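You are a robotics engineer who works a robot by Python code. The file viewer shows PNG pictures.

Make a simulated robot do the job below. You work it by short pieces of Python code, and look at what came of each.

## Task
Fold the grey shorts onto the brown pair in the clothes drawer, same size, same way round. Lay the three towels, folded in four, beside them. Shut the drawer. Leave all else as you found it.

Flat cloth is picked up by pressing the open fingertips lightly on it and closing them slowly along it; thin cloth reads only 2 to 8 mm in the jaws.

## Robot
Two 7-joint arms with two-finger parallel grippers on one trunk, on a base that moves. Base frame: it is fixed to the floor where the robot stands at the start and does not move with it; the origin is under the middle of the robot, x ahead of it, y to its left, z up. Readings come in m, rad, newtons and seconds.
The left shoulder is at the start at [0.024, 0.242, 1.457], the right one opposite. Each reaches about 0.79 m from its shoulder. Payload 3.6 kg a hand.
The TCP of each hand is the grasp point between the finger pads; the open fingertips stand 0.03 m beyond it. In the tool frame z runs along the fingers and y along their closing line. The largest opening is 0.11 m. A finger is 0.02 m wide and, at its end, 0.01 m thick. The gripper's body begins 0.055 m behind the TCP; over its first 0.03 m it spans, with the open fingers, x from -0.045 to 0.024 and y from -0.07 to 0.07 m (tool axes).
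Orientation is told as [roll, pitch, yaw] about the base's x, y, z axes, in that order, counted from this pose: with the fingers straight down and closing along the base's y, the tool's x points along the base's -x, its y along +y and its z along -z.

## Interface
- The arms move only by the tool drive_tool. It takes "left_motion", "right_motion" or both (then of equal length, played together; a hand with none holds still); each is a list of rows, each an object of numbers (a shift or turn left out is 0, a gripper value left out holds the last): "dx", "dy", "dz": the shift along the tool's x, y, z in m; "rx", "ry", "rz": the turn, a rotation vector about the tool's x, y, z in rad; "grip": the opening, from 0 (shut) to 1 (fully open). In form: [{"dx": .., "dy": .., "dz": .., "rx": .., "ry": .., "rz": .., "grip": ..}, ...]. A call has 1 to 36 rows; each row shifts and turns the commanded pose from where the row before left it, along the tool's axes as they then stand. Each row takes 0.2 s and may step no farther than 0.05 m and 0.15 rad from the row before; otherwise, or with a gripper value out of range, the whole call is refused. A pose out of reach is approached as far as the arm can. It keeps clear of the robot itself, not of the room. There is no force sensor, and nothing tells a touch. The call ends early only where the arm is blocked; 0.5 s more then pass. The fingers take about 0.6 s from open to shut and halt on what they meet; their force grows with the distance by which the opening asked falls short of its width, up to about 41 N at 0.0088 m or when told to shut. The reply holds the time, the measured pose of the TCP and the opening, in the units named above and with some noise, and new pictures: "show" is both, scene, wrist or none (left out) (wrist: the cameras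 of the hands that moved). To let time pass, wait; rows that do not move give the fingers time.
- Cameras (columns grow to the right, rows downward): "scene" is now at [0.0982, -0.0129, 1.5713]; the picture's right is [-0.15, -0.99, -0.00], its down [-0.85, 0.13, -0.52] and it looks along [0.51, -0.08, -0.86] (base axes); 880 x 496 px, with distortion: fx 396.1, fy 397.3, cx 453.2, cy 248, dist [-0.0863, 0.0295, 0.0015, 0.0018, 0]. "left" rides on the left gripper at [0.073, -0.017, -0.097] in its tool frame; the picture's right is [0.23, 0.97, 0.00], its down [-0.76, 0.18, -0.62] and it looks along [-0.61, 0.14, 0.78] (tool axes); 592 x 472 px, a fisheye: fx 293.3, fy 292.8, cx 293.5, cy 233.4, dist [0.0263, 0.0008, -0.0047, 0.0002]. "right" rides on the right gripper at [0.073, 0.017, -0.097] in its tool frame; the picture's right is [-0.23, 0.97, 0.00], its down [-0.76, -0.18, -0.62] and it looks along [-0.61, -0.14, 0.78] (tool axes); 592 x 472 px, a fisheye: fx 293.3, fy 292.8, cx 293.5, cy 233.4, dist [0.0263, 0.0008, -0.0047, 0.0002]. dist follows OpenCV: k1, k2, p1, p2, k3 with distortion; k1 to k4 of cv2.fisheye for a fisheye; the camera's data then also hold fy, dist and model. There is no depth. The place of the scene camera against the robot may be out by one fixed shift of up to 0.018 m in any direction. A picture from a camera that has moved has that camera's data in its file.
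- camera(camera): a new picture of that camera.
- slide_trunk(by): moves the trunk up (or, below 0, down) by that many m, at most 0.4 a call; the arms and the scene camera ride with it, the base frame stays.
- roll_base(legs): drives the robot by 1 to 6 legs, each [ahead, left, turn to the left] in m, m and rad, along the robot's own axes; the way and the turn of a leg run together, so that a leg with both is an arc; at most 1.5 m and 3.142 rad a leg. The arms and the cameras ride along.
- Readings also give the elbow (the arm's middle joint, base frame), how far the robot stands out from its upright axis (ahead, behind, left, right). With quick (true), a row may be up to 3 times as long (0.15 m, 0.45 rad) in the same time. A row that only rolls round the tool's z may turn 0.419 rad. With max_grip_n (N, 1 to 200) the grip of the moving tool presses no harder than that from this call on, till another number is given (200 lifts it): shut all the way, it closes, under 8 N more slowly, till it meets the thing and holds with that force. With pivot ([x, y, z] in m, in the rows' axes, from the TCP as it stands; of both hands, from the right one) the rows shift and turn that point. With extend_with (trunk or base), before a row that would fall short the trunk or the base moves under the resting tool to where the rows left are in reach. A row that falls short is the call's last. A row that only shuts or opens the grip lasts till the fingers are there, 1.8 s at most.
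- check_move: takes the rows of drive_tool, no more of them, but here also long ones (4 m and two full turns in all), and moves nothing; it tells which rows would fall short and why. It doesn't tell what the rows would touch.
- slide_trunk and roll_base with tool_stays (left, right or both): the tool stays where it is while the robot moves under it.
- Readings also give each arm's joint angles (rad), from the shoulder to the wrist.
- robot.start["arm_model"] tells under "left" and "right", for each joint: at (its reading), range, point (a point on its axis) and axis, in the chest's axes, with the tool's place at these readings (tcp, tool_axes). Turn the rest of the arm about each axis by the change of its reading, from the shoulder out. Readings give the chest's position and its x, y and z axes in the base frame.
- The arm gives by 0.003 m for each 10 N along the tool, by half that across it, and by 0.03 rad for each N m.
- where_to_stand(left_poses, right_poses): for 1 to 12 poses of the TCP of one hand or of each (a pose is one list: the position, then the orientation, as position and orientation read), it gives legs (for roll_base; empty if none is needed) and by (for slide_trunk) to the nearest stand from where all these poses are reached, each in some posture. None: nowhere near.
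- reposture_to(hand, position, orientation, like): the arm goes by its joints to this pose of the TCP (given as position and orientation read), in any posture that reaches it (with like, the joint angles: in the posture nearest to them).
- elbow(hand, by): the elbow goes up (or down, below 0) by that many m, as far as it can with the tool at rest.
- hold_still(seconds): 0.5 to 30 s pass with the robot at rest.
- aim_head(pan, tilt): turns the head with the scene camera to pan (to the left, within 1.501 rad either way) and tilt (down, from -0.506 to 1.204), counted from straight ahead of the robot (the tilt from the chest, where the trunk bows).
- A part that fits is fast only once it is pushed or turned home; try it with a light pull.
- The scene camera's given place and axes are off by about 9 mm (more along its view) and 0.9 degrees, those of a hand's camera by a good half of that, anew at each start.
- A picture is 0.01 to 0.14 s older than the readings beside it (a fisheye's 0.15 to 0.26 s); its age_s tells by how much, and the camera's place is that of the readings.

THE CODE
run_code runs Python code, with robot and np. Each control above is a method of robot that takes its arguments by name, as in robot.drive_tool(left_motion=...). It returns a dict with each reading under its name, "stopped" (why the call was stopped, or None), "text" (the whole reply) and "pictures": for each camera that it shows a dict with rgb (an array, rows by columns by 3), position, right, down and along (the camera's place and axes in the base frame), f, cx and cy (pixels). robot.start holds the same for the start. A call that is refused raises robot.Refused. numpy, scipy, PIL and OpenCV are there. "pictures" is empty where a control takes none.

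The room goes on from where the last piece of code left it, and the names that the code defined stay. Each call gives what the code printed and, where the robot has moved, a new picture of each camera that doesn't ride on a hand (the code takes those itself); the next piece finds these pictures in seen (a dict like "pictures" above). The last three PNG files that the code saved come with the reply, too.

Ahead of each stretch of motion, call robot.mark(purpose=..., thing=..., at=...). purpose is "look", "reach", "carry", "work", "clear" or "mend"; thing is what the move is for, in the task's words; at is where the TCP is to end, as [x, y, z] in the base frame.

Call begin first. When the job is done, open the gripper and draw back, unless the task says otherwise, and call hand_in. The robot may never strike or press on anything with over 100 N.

Request:
begin()

```text
The code runs in /workdir/runs/start0.
time_s: 0.0
left_position: [0.2868, 0.02, 0.9223]
left_orientation: [0.001, -0.005, -0.002]
left_opening: 0.1099
left_joint angles: [0.08, -0.052, -0.709, 1.461, 0.599, -1.873, 1.304]
left_elbow: [0.068, 0.2071, 1.1489]
right_position: [0.2618, -0.313, 0.817]
right_orientation: [0.003, 0.003, -0.003]
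right_opening: 0.1099
right_joint angles: [0.23, 0.712, -1.101, 1.295, 0.963, -1.002, 0.941]
right_elbow: [0.0919, -0.4261, 1.2132]
trunk travel left (down, up): [-0.57, 0.193]
robot x, y, heading: [0.0013, 0.0037, 0.002]
stands out: [0.34, 0.31, 0.3, 0.5]
chest position: [0.0045, -0.0002, 1.4572]
chest axes: [[0.9999, 0.0, -0.0113], [0.0, 1.0, 0.0002], [0.0113, -0.0002, 0.9999]]
head pan, tilt: [-0.154, 1.03]
at 0 s; pictures: scene
```

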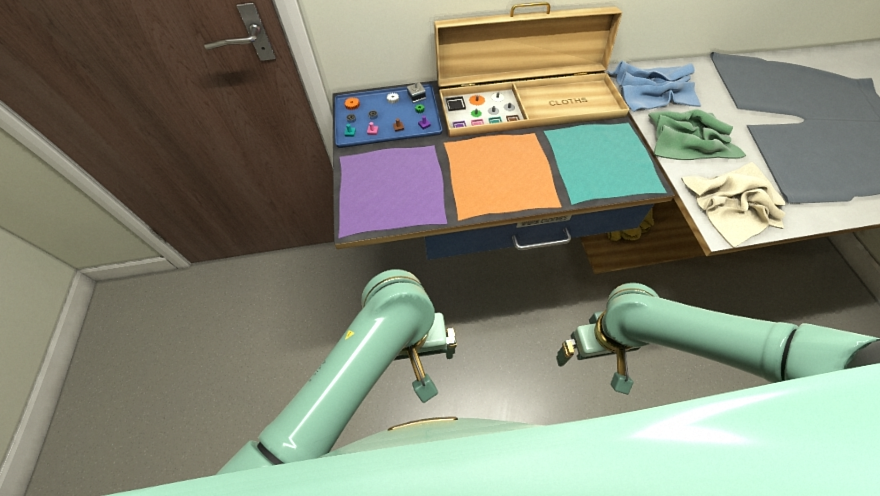

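```python
import numpy as np, cv2, json
from PIL import Image
def save(p,name,scale=1):
    im=Image.fromarray(p['rgb'])
    if scale!=1: im=im.resize((int(im.width*scale),int(im.height*scale)),Image.LANCZOS)
    im.save(name)
print(robot.start.keys())
p0=robot.start['pictures']['scene']
print({k:v for k,v in p0.items() if k!='rgb'})
print(json.dumps(robot.start['arm_model'],default=lambda x:np.asarray(x).tolist()))
save(p0,'s0.png',2)
robot.mark(purpose="look",thing="grey shorts, towels and clothes drawer",at=[0.2618,-0.313,0.817])
r=robot.aim_head(pan=-0.9,tilt=0.8)
print(r['text'])
p1=r['pictures']['scene']
save(p1,'s1.png',2)
```

```text
dict_keys(['stopped', 'text', 'time_s', 'left_position', 'left_orientation', 'left_opening', 'left_joint angles', 'left_elbow', 'right_position', 'right_orientation', 'right_opening', 'right_joint angles', 'right_elbow', 'trunk travel left (down, up)', 'robot x, y, heading', 'stands out', 'chest position', 'chest axes', 'head pan, tilt', 'pictures', 'arm_model'])
{'position': array([ 0.0982, -0.0129,  1.5713]), 'right': array([-1.523e-01, -9.883e-01, -1.000e-04]), 'down': array([-0.8471,  0.1306, -0.5152]), 'along': array([ 0.5092, -0.0784, -0.8571]), 'f': 396.1, 'cx': 453.2, 'cy': 248.0, 'fy': 397.3, 'dist': array([-0.0863,  0.0295,  0.0015,  0.0018,  0.    ]), 'model': 'radial', 'age_s': 0.093}
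{"left": {"at": [0.08081, -0.05149, -0.70773, 1.46032, 0.59865, -1.87361, 1.30446], "range": [[-1.15192, 2.96706], [-0.40143, 2.56563], [-2.56563, 2.56563], [0.03491, 2.51327], [-2.86234, 2.86234], [-2.86234, 2.86234], [-3.00197, 3.00197]], "point": [[0.0197, 0.1739, 0.0002], [0.0197, 0.2419, 0.0002], [0.0272, 0.2371, -0.093], [0.0669, 0.2069, -0.3076], [0.1367, 0.1475, -0.3382], [0.2854, 0.02, -0.3412], [0.2863, 0.0201, -0.3962]], "axis": [[0.0, -1.0, 0.0002], [0.9967, 0.0, 0.0809], [-0.0808, 0.0516, 0.9954], [-0.6512, -0.7588, -0.0135], [-0.7589, 0.651, 0.0155], [-0.844, -0.2271, 0.4859], [-0.0164, -0.0021, 0.9999]], "slides": [false, false, false, false, false, false, false], "tcp": [0.2885, 0.0204, -0.5312], "tool_axes": [[-0.9999, 0.0023, -0.0164], [0.0022, 1.0, 0.0021], [0.0164, 0.0021, -0.9999]]}, "right": {"at": [0.22986, 0.71244, -1.10183, 1.29573, 0.96395, -1.00199, 0.94126], "range": [[-1.15192, 2.96706], [-0.40143, 2.56563], [-2.56563, 2.56563], [0.03491, 2.51327], [-2.86234, 2.86234], [-2.86234, 2.86234], [-3.00197, 3.00197]], "point": [[0.0197, -0.1735, 0.0003], [0.0197, -0.2415, 0.0003], [0.0358, -0.3027, -0.0687], [0.0902, -0.4258, -0.2431], [0.1457, -0.406, -0.3198], [0.2629, -0.3135, -0.4466], [0.2634, -0.3133, -0.5016]], "axis": [[0.0, -1.0, 0.0002], [-0.9736, 0.0, -0.2281], [0.1726, -0.6537, -0.7368], [0.8011, -0.342, 0.4912], [0.5984, 0.472, -0.6473], [0.7023, -0.5108, -0.4958], [0.0086, 0.0033, -1.0]], "slides": [false, false, false, false, false, false, false], "tcp": [0.2645, -0.3129, -0.6366], "tool_axes": [[-1.0, 0.0038, -0.0086], [0.0038, 1.0, 0.0034], [0.0086, 0.0033, -1.0]]}}
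time_s: 1.5
left_position: [0.2868, 0.02, 0.9223]
left_orientation: [0.001, -0.005, -0.002]
left_opening: 0.1099
left_joint angles: [0.08, -0.052, -0.709, 1.461, 0.599, -1.873, 1.304]
left_elbow: [0.068, 0.2071, 1.1489]
right_position: [0.2618, -0.313, 0.817]
right_orientation: [0.003, 0.003, -0.003]
right_opening: 0.1099
right_joint angles: [0.23, 0.712, -1.101, 1.295, 0.963, -1.002, 0.941]
right_elbow: [0.0919, -0.4261, 1.2132]
trunk travel left (down, up): [-0.57, 0.193]
robot x, y, heading: [0.0013, 0.0037, 0.002]
stands out: [0.34, 0.31, 0.3, 0.5]
chest position: [0.0045, -0.0002, 1.4572]
chest axes: [[0.9999, 0.0, -0.0113], [0.0, 1.0, 0.0002], [0.0113, -0.0002, 0.9999]]
head pan, tilt: [-0.901, 0.799]
at 2 s; pictures: scene, s0.png, s1.png
```

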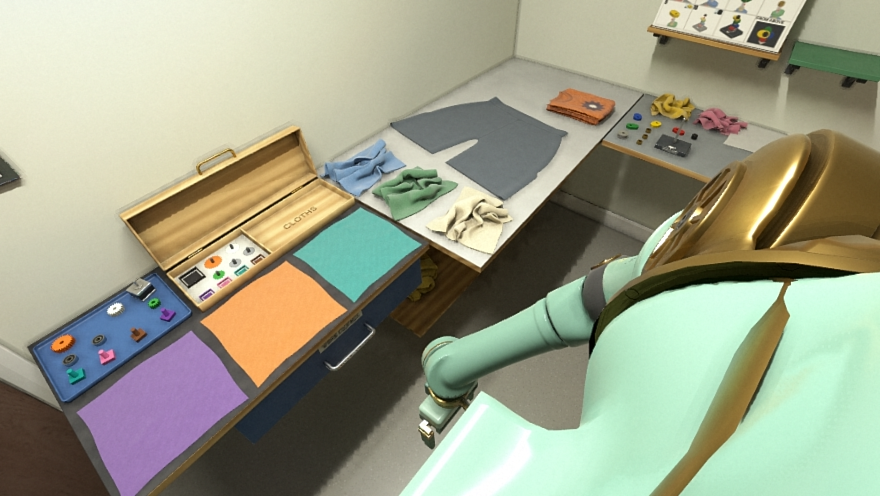

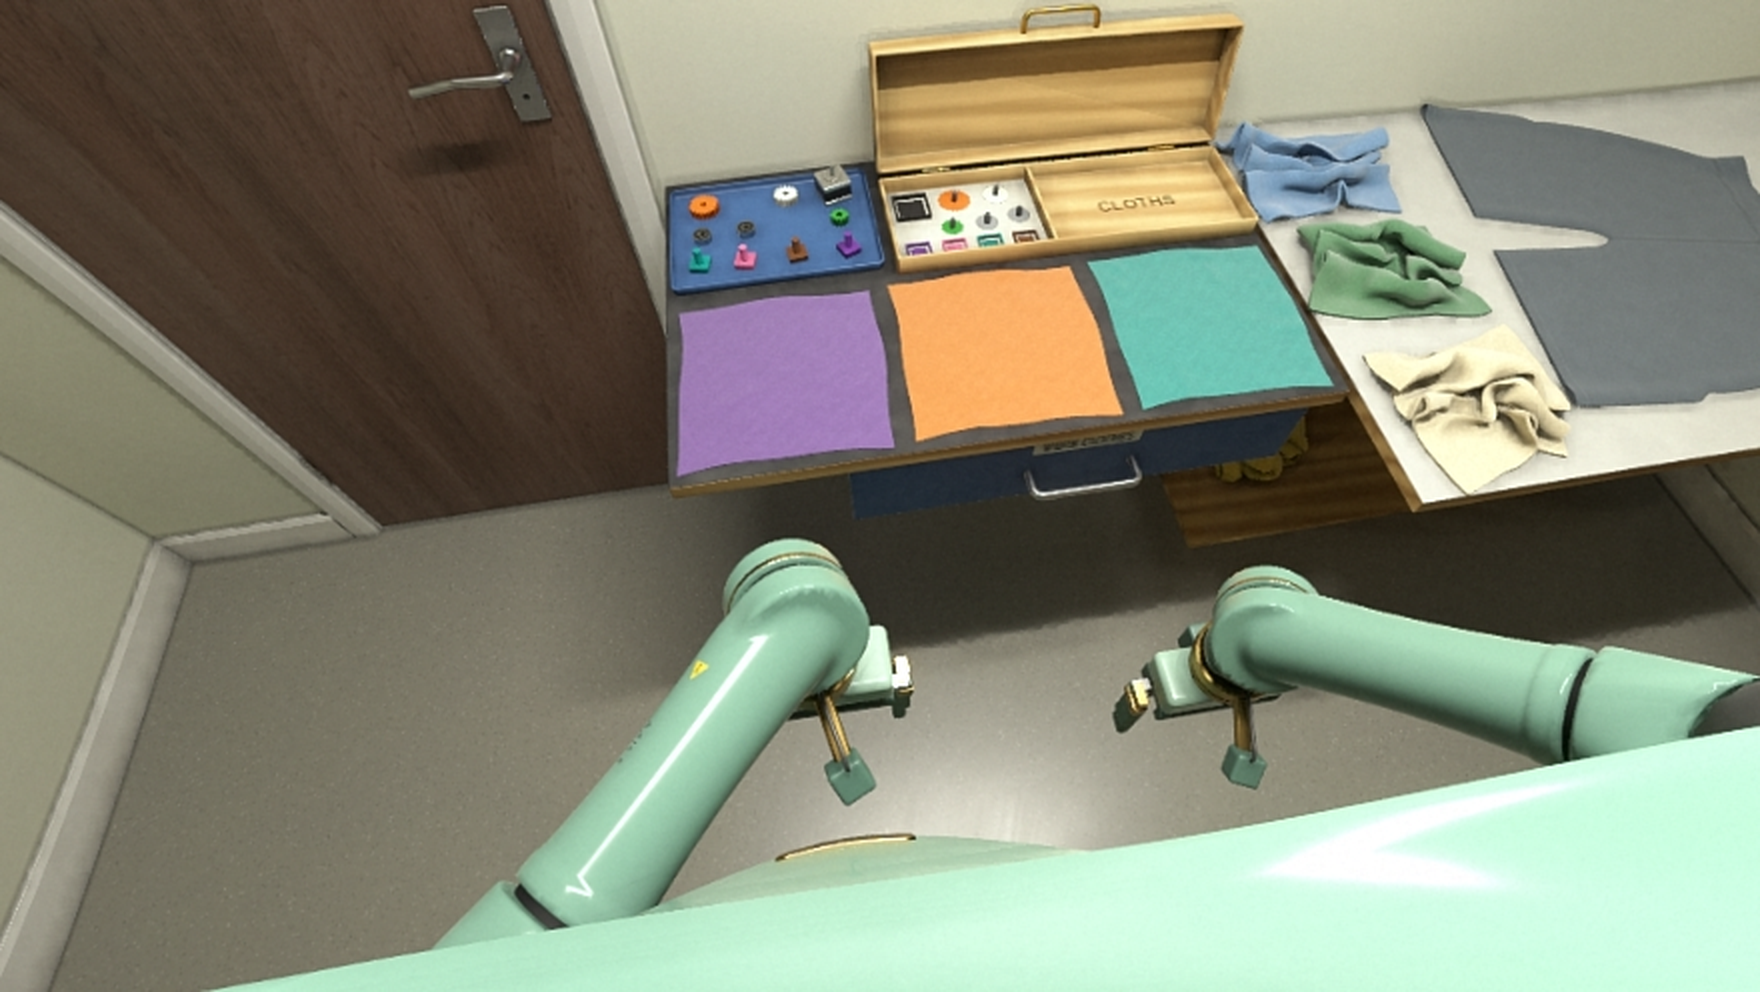

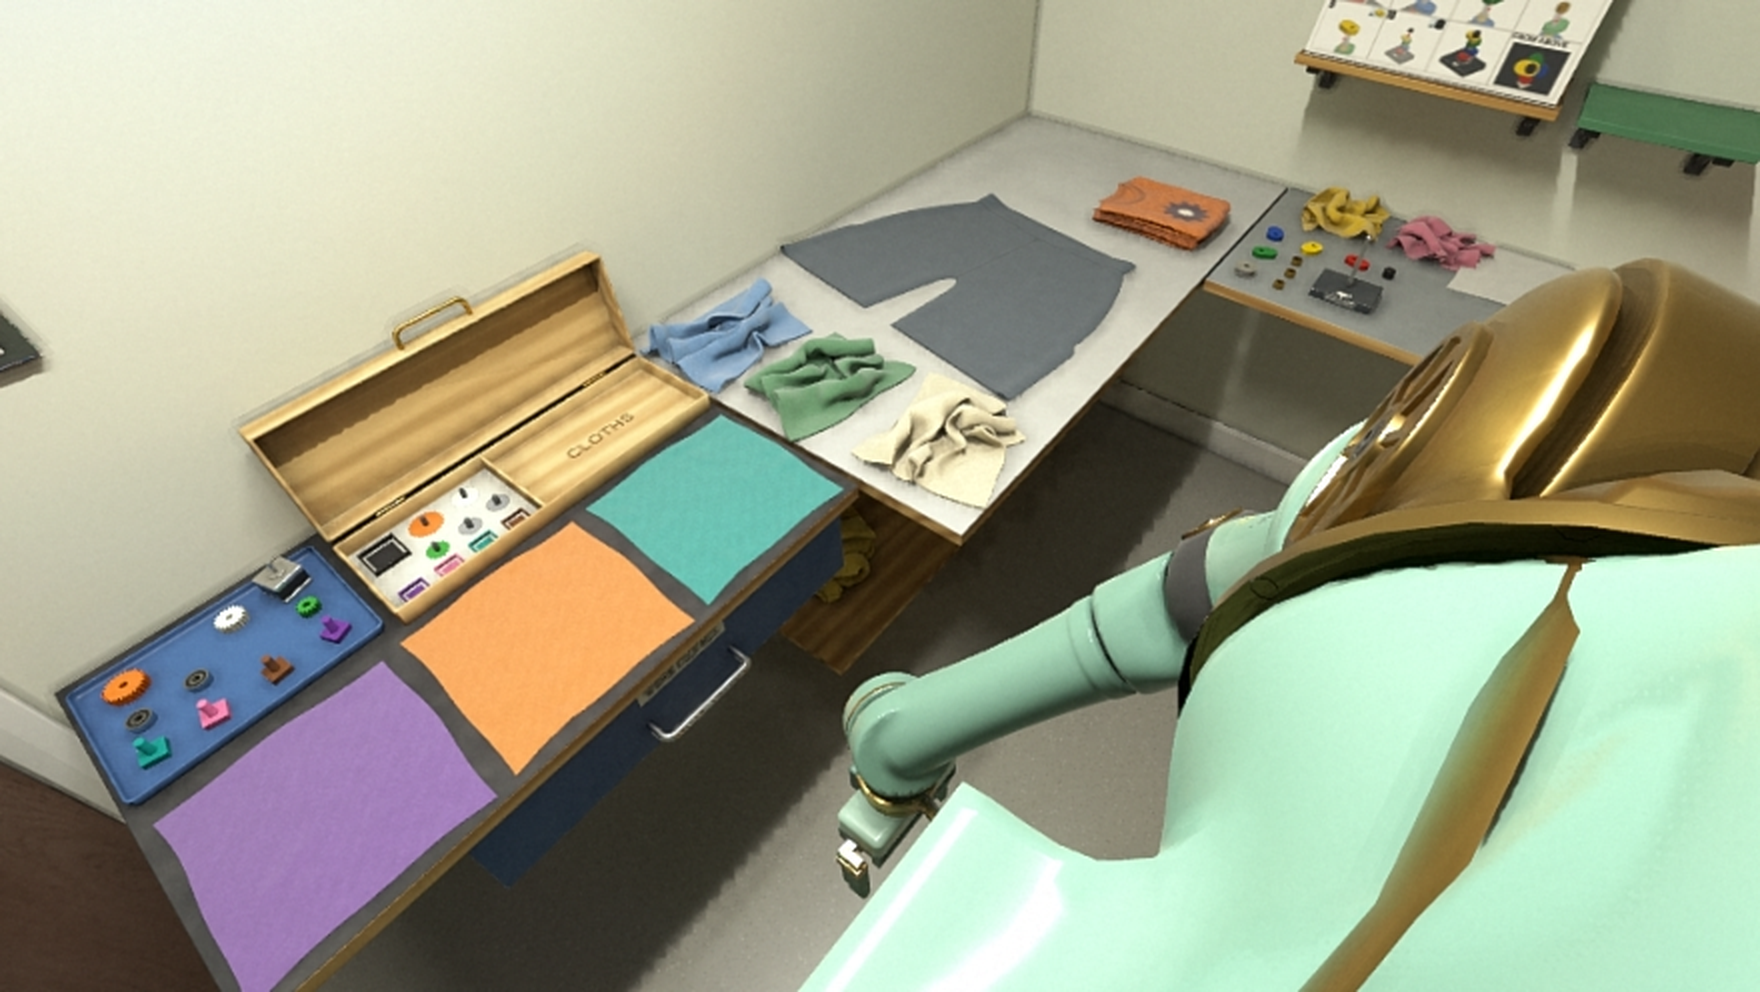

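```python
def crop(p,box,name,scale=4):
    im=Image.fromarray(p['rgb']).crop(box)
    im=im.resize((int(im.width*scale),int(im.height*scale)),Image.LANCZOS); im.save(name)
crop(p0,(480,190,620,270),'c0.png',8)
r=robot.aim_head(pan=-1.5,tilt=0.55)
p2=r['pictures']['scene']
save(p2,'s2.png',2)
print(r['text'])
```

```text
time_s: 2.9
left_position: [0.2868, 0.02, 0.9223]
left_orientation: [0.001, -0.005, -0.002]
left_opening: 0.1099
left_joint angles: [0.08, -0.052, -0.709, 1.461, 0.599, -1.873, 1.304]
left_elbow: [0.068, 0.2071, 1.1489]
right_position: [0.2618, -0.3131, 0.817]
right_orientation: [0.003, 0.003, -0.003]
right_opening: 0.1099
right_joint angles: [0.23, 0.712, -1.101, 1.295, 0.963, -1.002, 0.941]
right_elbow: [0.0919, -0.4261, 1.2132]
trunk travel left (down, up): [-0.57, 0.193]
robot x, y, heading: [0.0013, 0.0037, 0.002]
stands out: [0.34, 0.31, 0.3, 0.5]
chest position: [0.0045, -0.0002, 1.4572]
chest axes: [[0.9999, 0.0, -0.0113], [0.0, 1.0, 0.0002], [0.0113, -0.0002, 0.9999]]
head pan, tilt: [-1.501, 0.552]
at 3 s; pictures: scene, c0.png, s2.png
```

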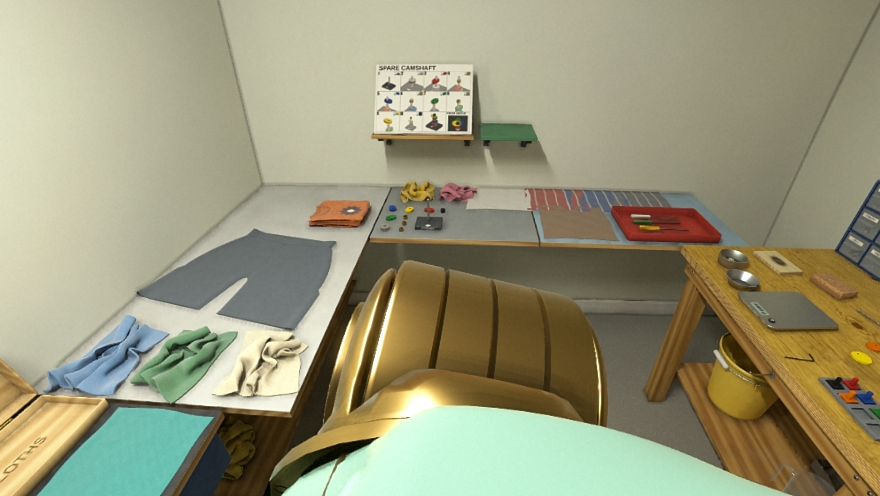

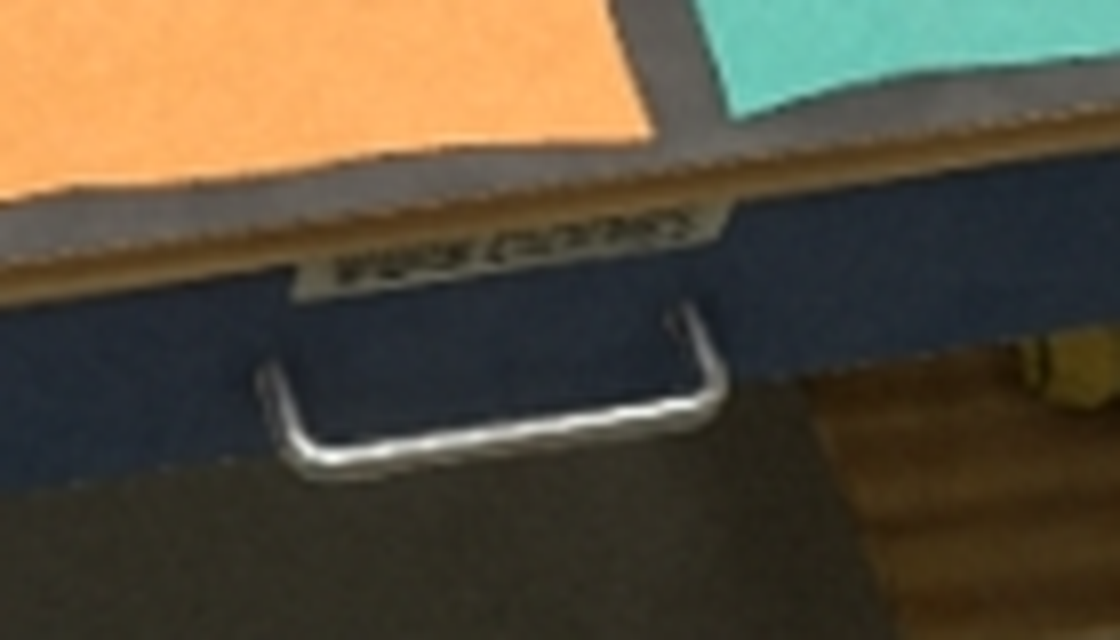

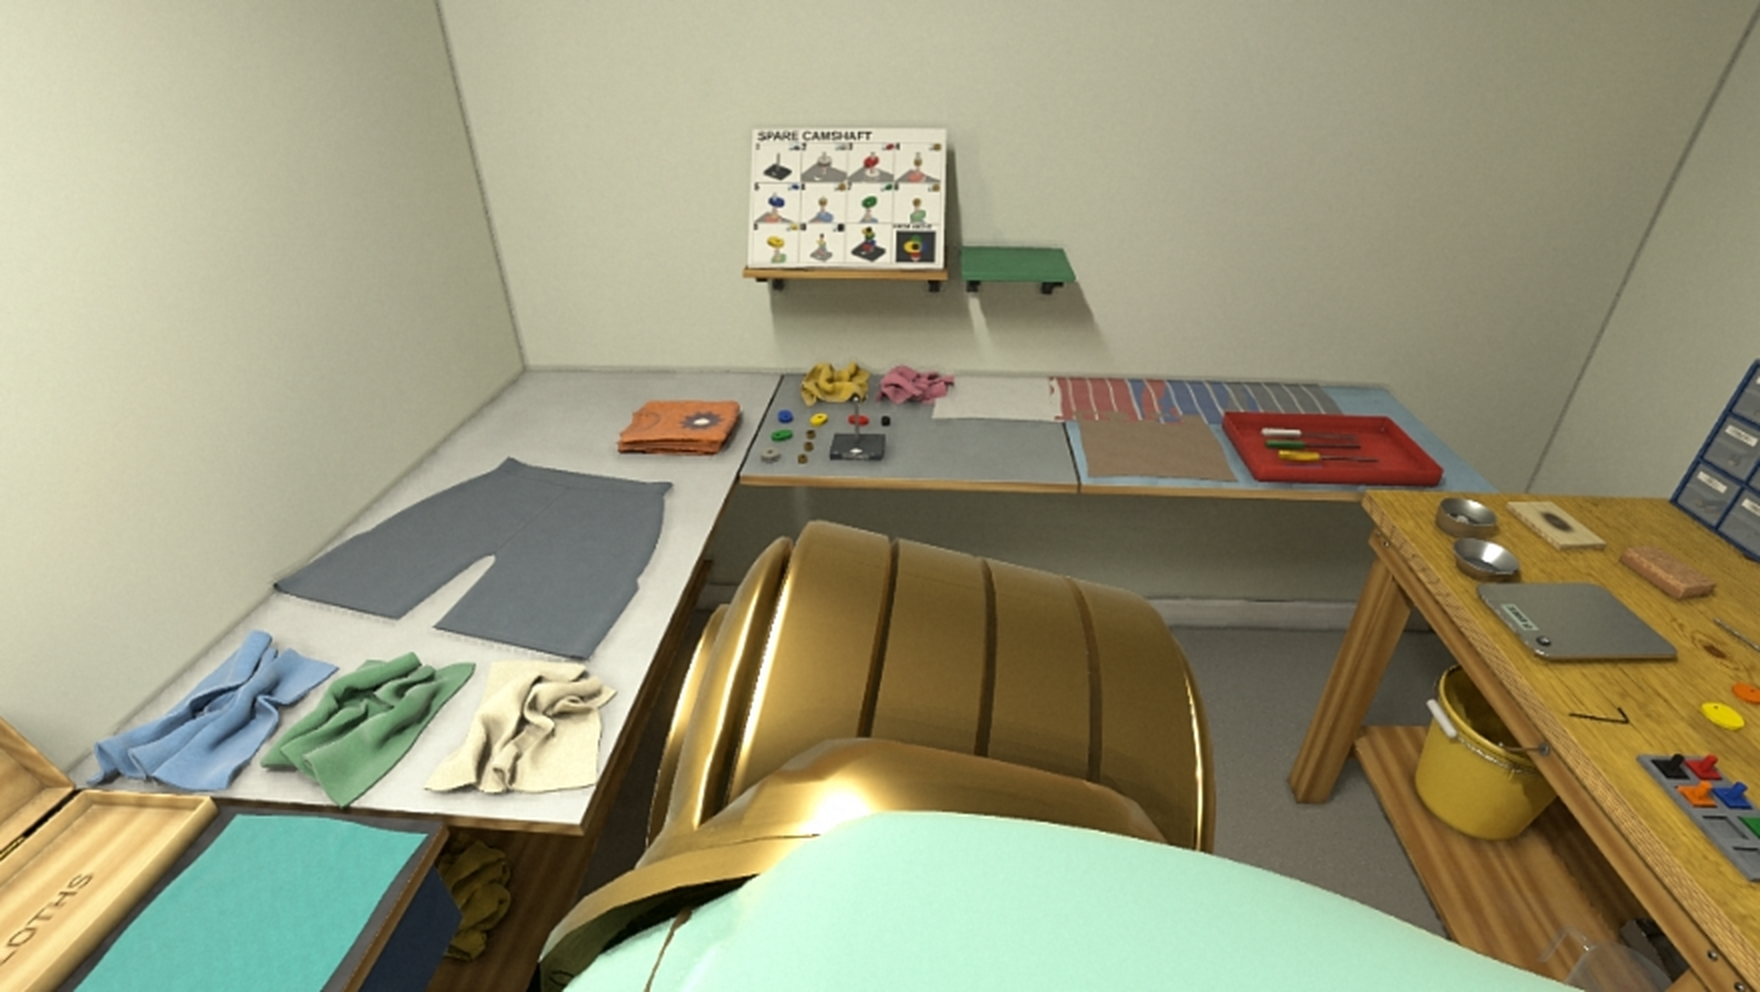

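```python
crop(p2,(380,160,740,260),'c1.png',5)
crop(p2,(30,190,390,420),'c2.png',5)
r=robot.aim_head(pan=1.2,tilt=0.55)
p3=r['pictures']['scene']
```

```text
at 6 s; pictures: scene, c1.png, c2.png
```

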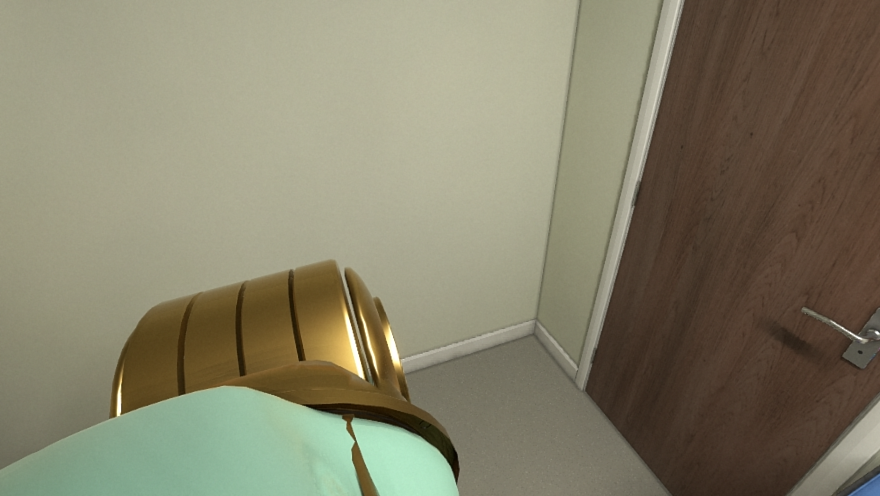

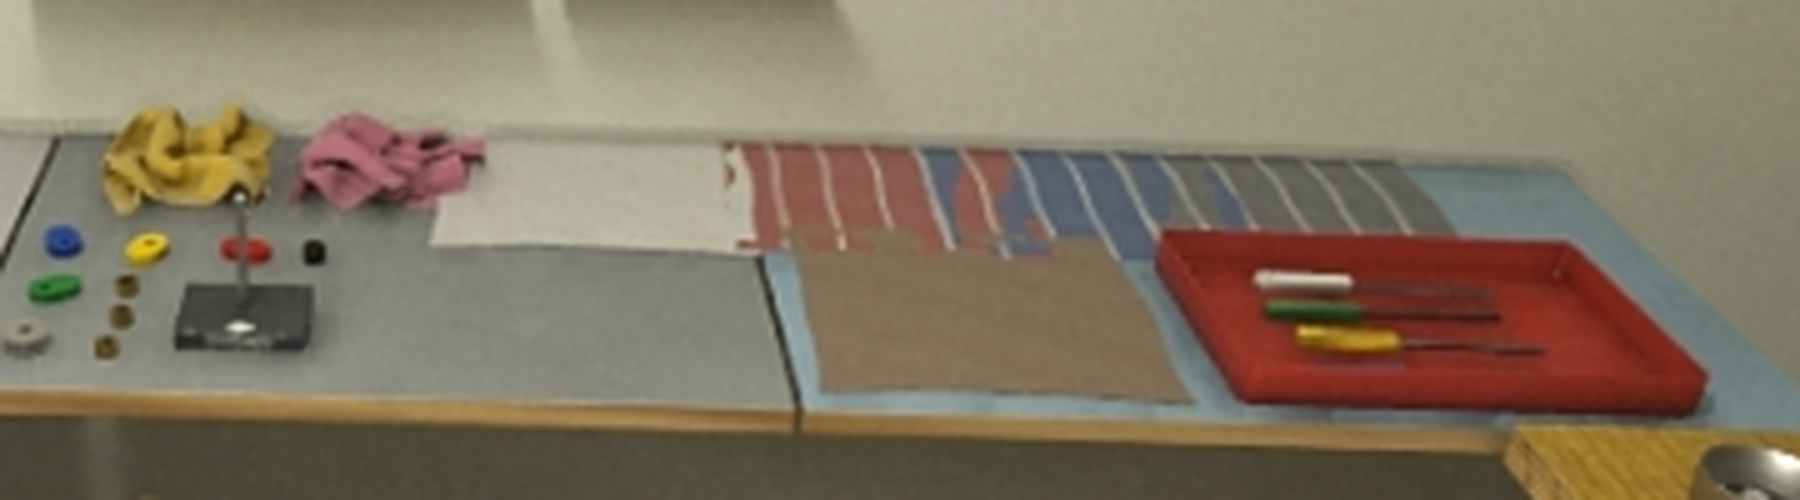

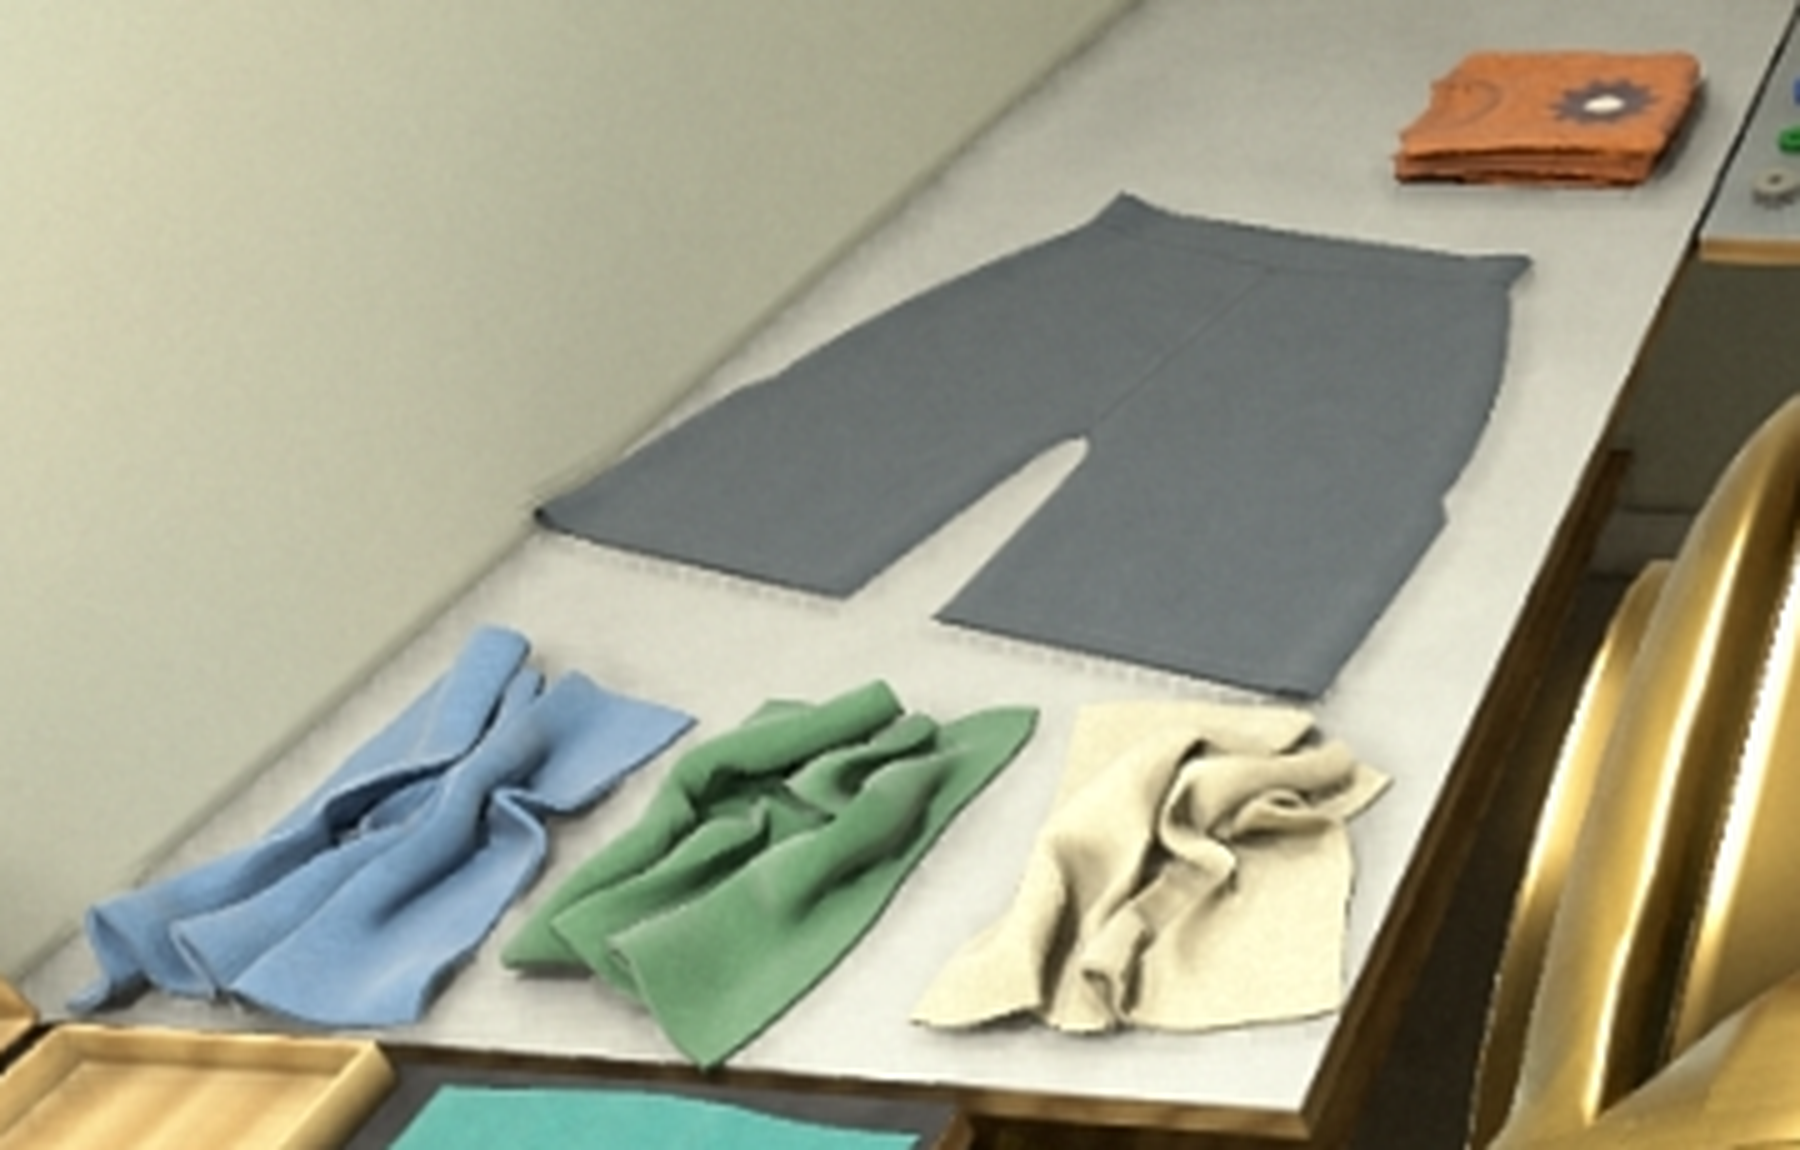

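```python
from scipy.spatial.transform import Rotation as Rot
from scipy.optimize import least_squares
np.set_printoptions(precision=4,suppress=True,linewidth=160)
def Kmat(p): return np.array([[p['f'],0,p['cx']],[0,p.get('fy',p['f']),p['cy']],[0,0,1.]])
def Rc(p):
    R=np.array([p['right'],p['down'],p['along']],float).T
    u,s,vt=np.linalg.svd(R); return u@vt
def rays(p,uv):
    uv=np.array(uv,float).reshape(-1,1,2)
    if p['model']=='fisheye': n=cv2.fisheye.undistortPoints(uv,Kmat(p),np.array(p['dist'],float)[:4])
    else: n=cv2.undistortPointsIter(uv,Kmat(p),np.array(p['dist'],float),None,None,(3,50,1e-9))
    n=n.reshape(-1,2); d=np.c_[n,np.ones(len(n))]@Rc(p).T
    return d/np.linalg.norm(d,axis=1)[:,None]
def onz(p,uv,z):
    d=rays(p,uv); t=(z-p['position'][2])/d[:,2]
    return p['position']+d*t[:,None]
def proj(p,X):
    X=np.array(X,float).reshape(-1,3); c=(X-p['position'])@Rc(p)
    if p['model']=='fisheye':
        r=np.hypot(c[:,0],c[:,1]); th=np.arctan2(r,c[:,2]); k=p['dist']
        thd=th*(1+k[0]*th**2+k[1]*th**4+k[2]*th**6+k[3]*th**8); s=thd/np.maximum(r,1e-9)
        x,y=c[:,0]*s,c[:,1]*s
    else:
        k1,k2,q1,q2,k3=p['dist']; a=c[:,0]/c[:,2]; b=c[:,1]/c[:,2]; r2=a*a+b*b
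        g=1+k1*r2+k2*r2**2+k3*r2**3
        x=a*g+2*q1*a*b+q2*(r2+2*a*a); y=b*g+q1*(r2+2*b*b)+2*q2*a*b
        x=np.where((c[:,2]>0)&(r2<4),x,-99)
    return np.c_[p['f']*x+p['cx'],p.get('fy',p['f'])*y+p['cy']]
def tri(obs):
    A=np.zeros((3,3));b=np.zeros(3)
    for p,uv in obs:
        d=rays(p,[uv])[0]; M=np.eye(3)-np.outer(d,d); A+=M; b+=M@p['position']
    X=np.linalg.solve(A,b)
    return X,[ (proj(p,X)[0]-uv).round(1) for p,uv in obs]
for p in (p0,p1,p2): print(p['position'])
print('table corner',tri([(p0,(709,251.5)),(p1,(480.5,267.5)),(p2,(290.5,412))]))
print('shorts hem near',tri([(p0,(786,202)),(p1,(503,199)),(p2,(293.5,329))]))
print('shorts hem far',tri([(p0,(711,52.5)),(p1,(390,123.5)),(p2,(137,293))]))
print('teal corner',tri([(p0,(666.5,192.5)),(p1,(421.5,244)),(p2,(213.5,417.5))]))
print('purple corner',tri([(p0,(446.5,223)),(p1,(248,398.5))]))
print('orange corner',tri([(p0,(458.5,220)),(p1,(258,386.5))]))
print('handle L',tri([(p0,(520,247.5)),(p1,(332,368))]))
print('handle R',tri([(p0,(568.5,240.5)),(p1,(373.5,331))]))
print('floor',onz(p0,[(191,263),(95,281)],0))
```

```text
[ 0.0982 -0.0129  1.5713]
[ 0.0789 -0.0803  1.5929]
[ 0.0236 -0.1159  1.62  ]
table corner (array([ 0.4585, -0.6753,  0.7951]), [array([0.4, 0.2]), array([-0.5,  0.5]), array([-0. , -0.6])])
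shorts hem near (array([ 0.5658, -0.9517,  0.7996]), [array([ 0.1, -0.6]), array([0.3, 0.9]), array([-0.2, -0.4])])
shorts hem far (array([ 1.1447, -1.0296,  0.8386]), [array([ 0.1, -0. ]), array([-0. ,  0.4]), array([-0.2, -0.4])])
teal corner (array([ 0.6109, -0.6148,  0.8364]), [array([0.1, 0.1]), array([-0. ,  0.6]), array([-0.4, -0.6])])
purple corner (array([ 0.6056, -0.0758,  0.8286]), [array([0.1, 0.6]), array([-0.4, -0.5])])
orange corner (array([ 0.6081, -0.1036,  0.8323]), [array([0. , 0.2]), array([-0.1, -0.1])])
handle L (array([ 0.5362, -0.2342,  0.8016]), [array([ 0., -1.]), array([0.6, 0.8])])
handle R (array([ 0.5898, -0.391 ,  0.7066]), [array([-0. , -0.3]), array([0.2, 0.2])])
floor [[1.1401 1.0743 0.    ]
 [1.1129 1.5268 0.    ]]
at 6 s; pictures: none, as the robot has not moved
```

```python
robot.mark(purpose="look",thing="clothes drawer",at=[0.2618,-0.313,0.817])
r=robot.aim_head(pan=-0.45,tilt=0.95)
p4=r['pictures']['scene']
pl=robot.camera(camera='left')['pictures']['left']
pr=robot.camera(camera='right')['pictures']['right']
save(pl,'l.png',2);save(pr,'r.png',2);save(p4,'s.png',2)
print(pl['position'],pr['position'],p4['position'])
```

```text
[0.2137 0.0032 1.0201] [ 0.19   -0.2953  0.9147] [ 0.0972 -0.0396  1.5783]
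at 8 s; pictures: scene, l.png, r.png, s.png
```

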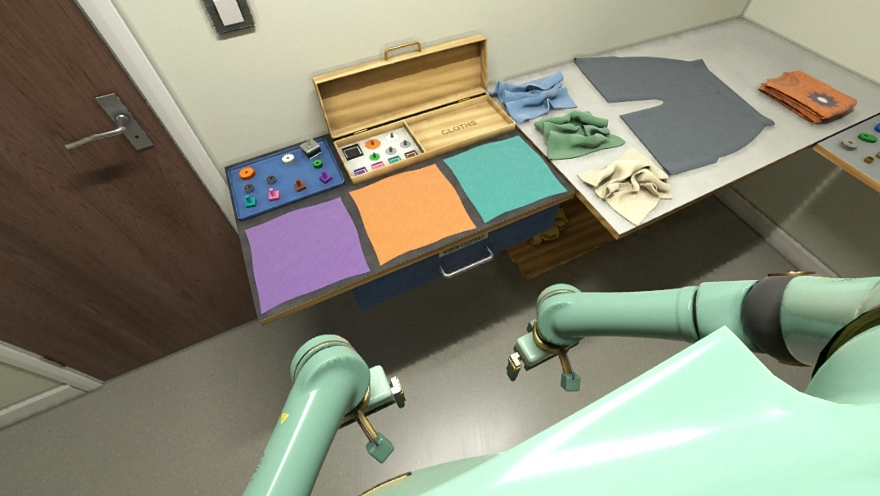

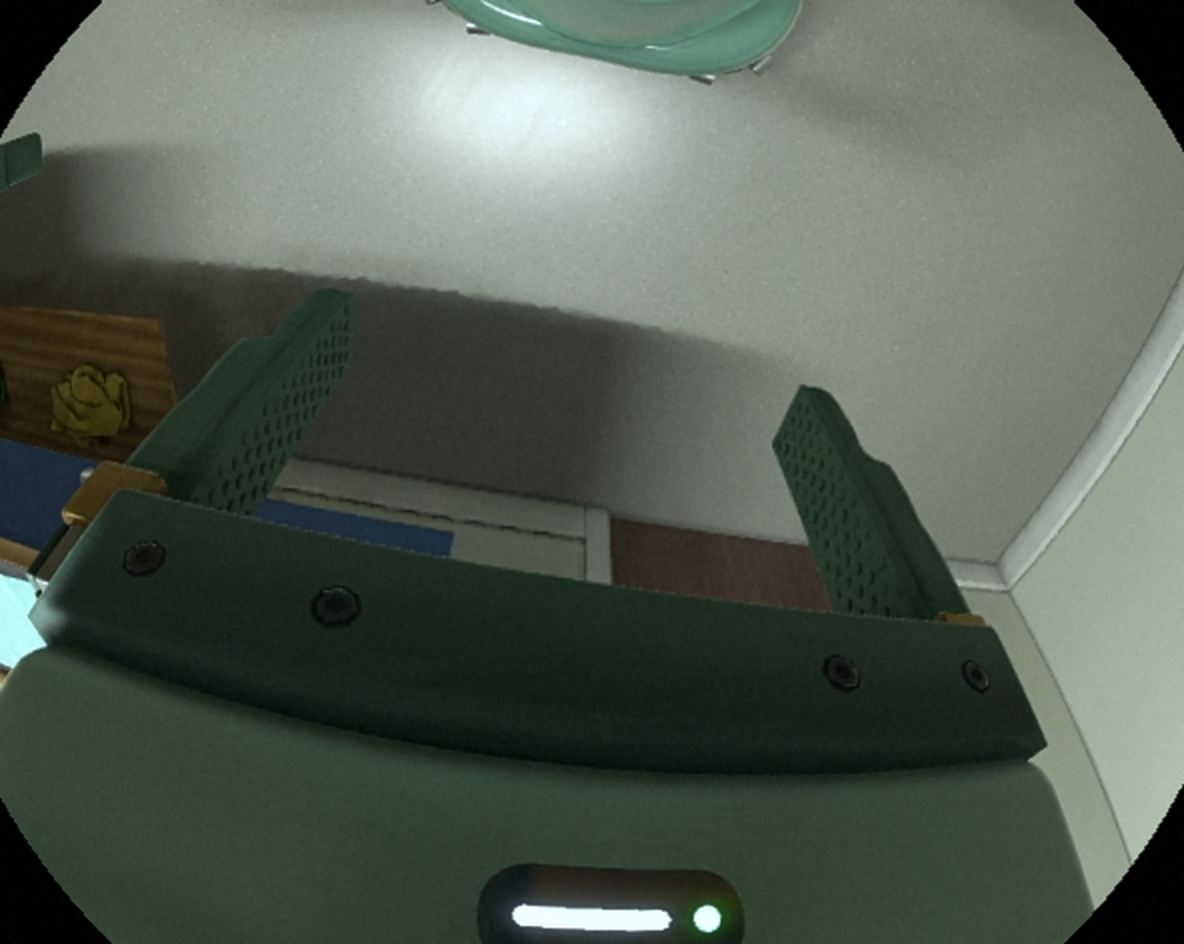

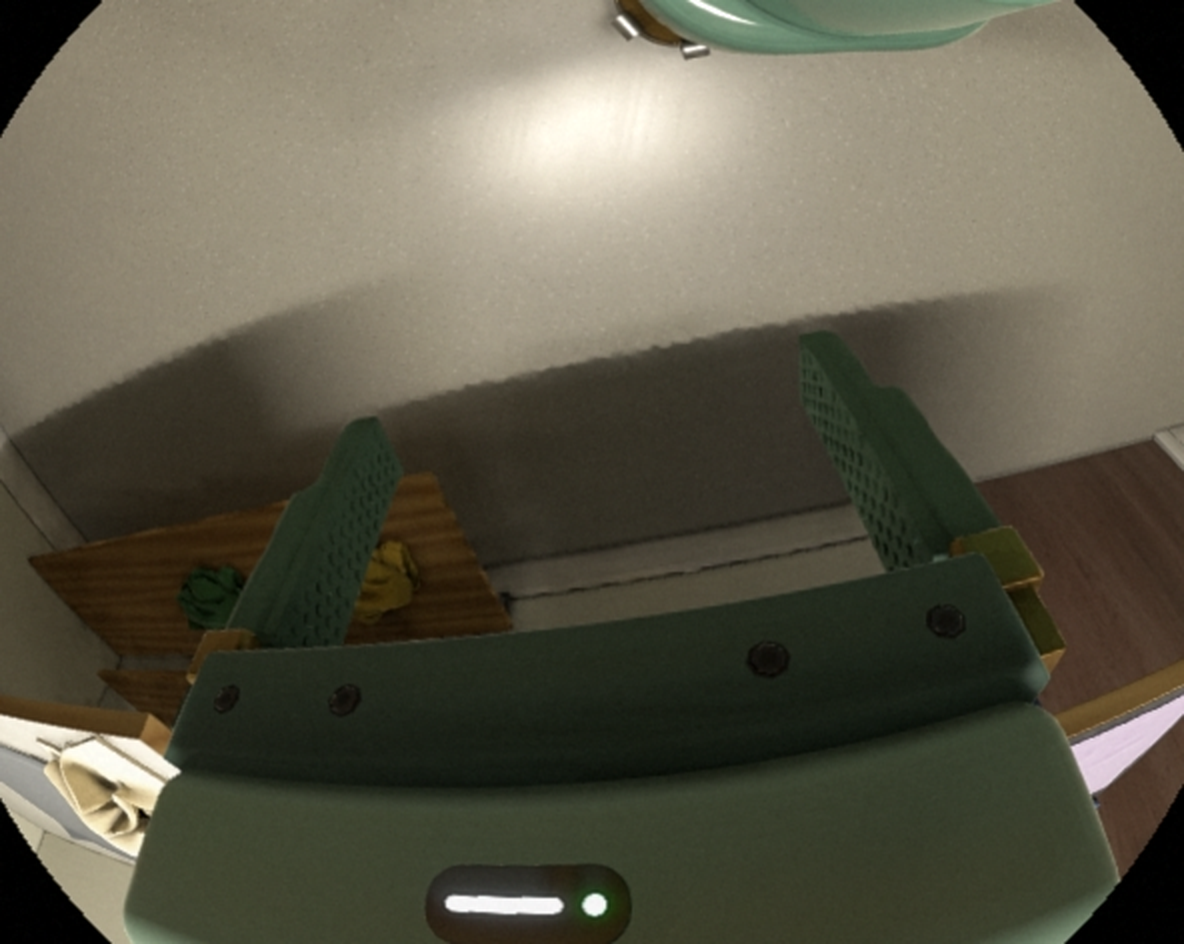

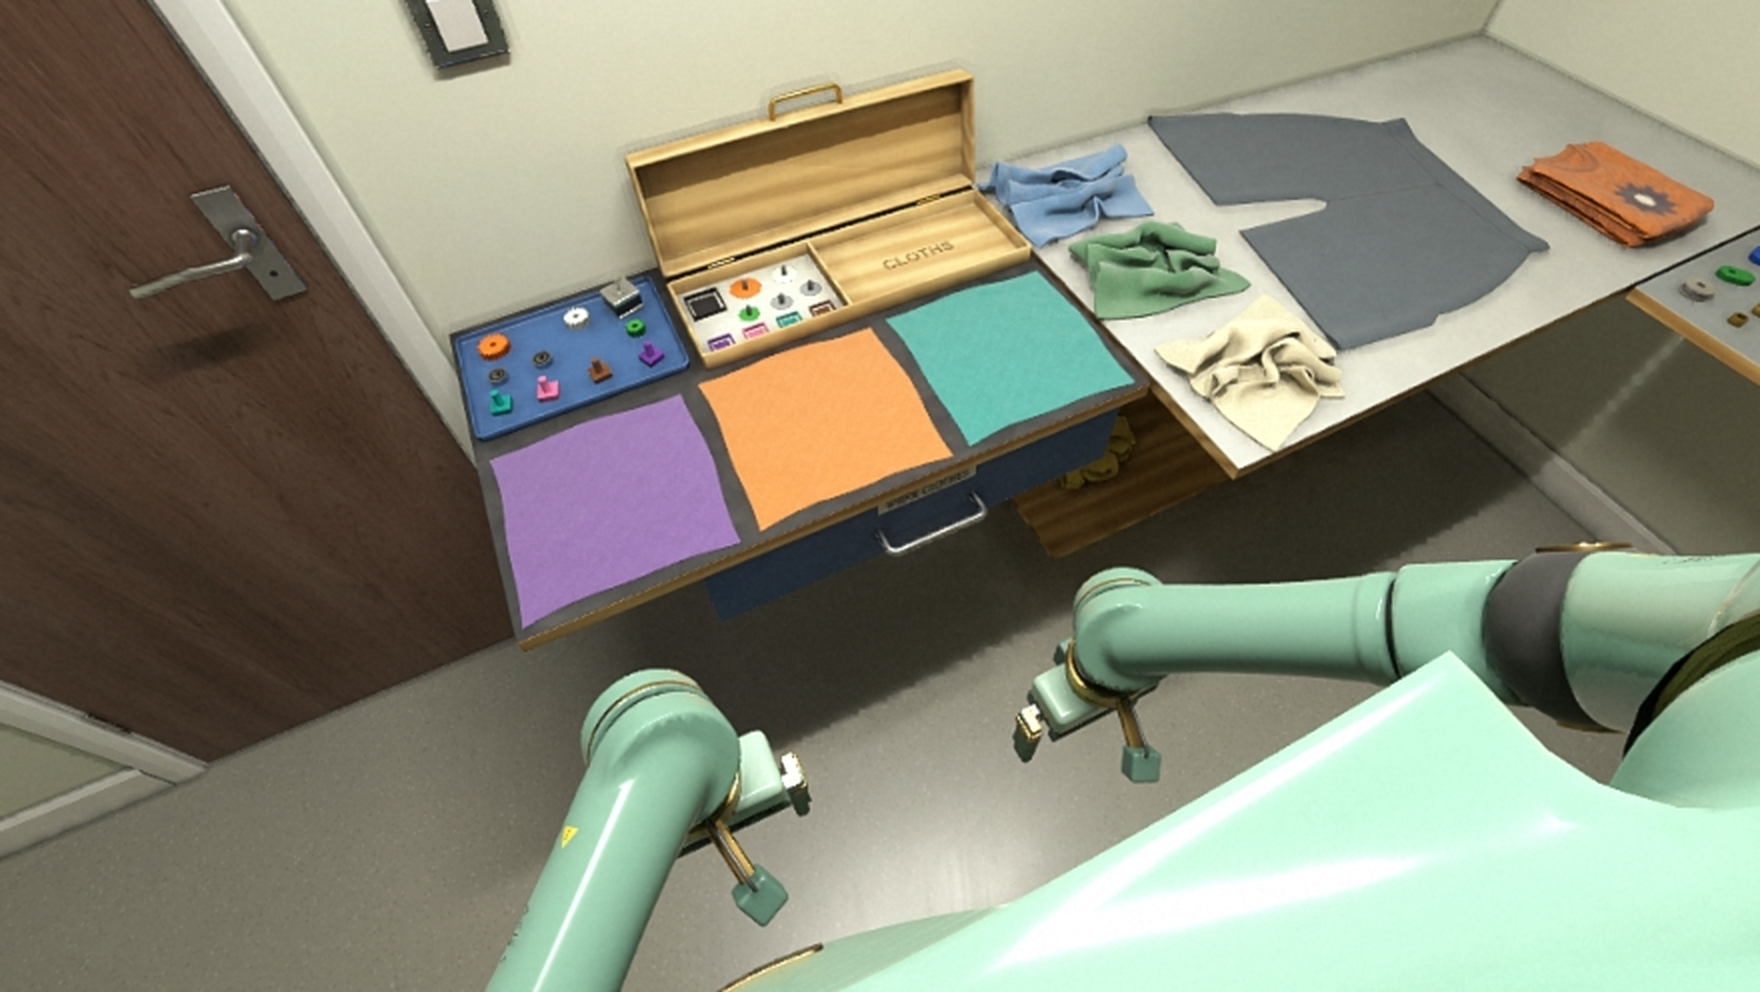

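```python
print('table corner bottom',tri([(p4,(1233/2,477/2)),(pr,(150/2,714/2))]))
print('table corner top',tri([(p4,(1239/2,468/2)),(pr,(140/2,738/2))]))
print('drawer BL',tri([(p4,(721/2,620/2)),(p0,(855/2,520/2)),(pl,(454/2,532/2))]))
print('shelf corner',tri([(p4,(1052/2,557/2)),(pr,(434/2,474/2)),(pl,(160/2,319/2))]))
def ortho(p,z,xr,yr,res=0.002,name=None,grid=0.1,pts=None):
    # picture: up=+x, left=+y
    xs=np.arange(xr[1],xr[0],-res); ys=np.arange(yr[1],yr[0],-res)
    Y,X=np.meshgrid(ys,xs); P=np.c_[X.ravel(),Y.ravel(),np.full(X.size,z)]
    uv=proj(p,P).astype(np.float32)
    im=cv2.remap(p['rgb'],uv[:,0].reshape(X.shape),uv[:,1].reshape(X.shape),cv2.INTER_CUBIC)
    raw=im.copy()
    if grid:
        ov=im.copy()
        for x in np.arange(np.ceil(xr[0]/grid)*grid,xr[1],grid):
            v=int(round((xr[1]-x)/res)); cv2.line(ov,(0,v),(im.shape[1],v),(255,0,0),1)
        for y in np.arange(np.ceil(yr[0]/grid)*grid,yr[1],grid):
            u=int(round((yr[1]-y)/res)); cv2.line(ov,(u,0),(u,im.shape[0]),(255,0,0),1)
        im=cv2.addWeighted(ov,0.3,im,0.7,0)
        for x in np.arange(np.ceil(xr[0]/grid)*grid,xr[1],grid):
            v=int(round((xr[1]-x)/res)); cv2.putText(im,'%.2f'%x,(2,v-2),0,0.45,(255,0,255),1)
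        for y in np.arange(np.ceil(yr[0]/grid)*grid,yr[1],grid):
            u=int(round((yr[1]-y)/res)); cv2.putText(im,'%.2f'%y,(u+2,12),0,0.45,(255,0,255),1)
    if pts is not None:
        for q in pts: cv2.circle(im,(int(round((yr[1]-q[1])/res)),int(round((xr[1]-q[0])/res))),4,(255,255,0),1)
    if name: Image.fromarray(im).save(name)
    return raw
ortho(p1,0.80,(0.2,1.3),(-2.2,0.3),0.0015,'o1.png');
ortho(p2,0.80,(-1.4,1.3),(-2.4,-0.2),0.002,'o2.png');
```

```text
table corner bottom (array([ 0.4617, -0.6913,  0.7653]), [array([1.6, 0.5]), array([2.5, 1. ])])
table corner top (array([ 0.4603, -0.6899,  0.7873]), [array([1.4, 0.5]), array([2.2, 0.9])])
drawer BL (array([ 0.6355, -0.0268,  0.6231]), [array([1.3, 0.3]), array([ 0.9, -0.5]), array([2.7, 1.1])])
shelf corner (array([ 0.7328, -0.6913,  0.1546]), [array([1.4, 1.5]), array([-0.3,  0.8]), array([0.9, 1.7])])
at 8 s; pictures: o1.png, o2.png
```

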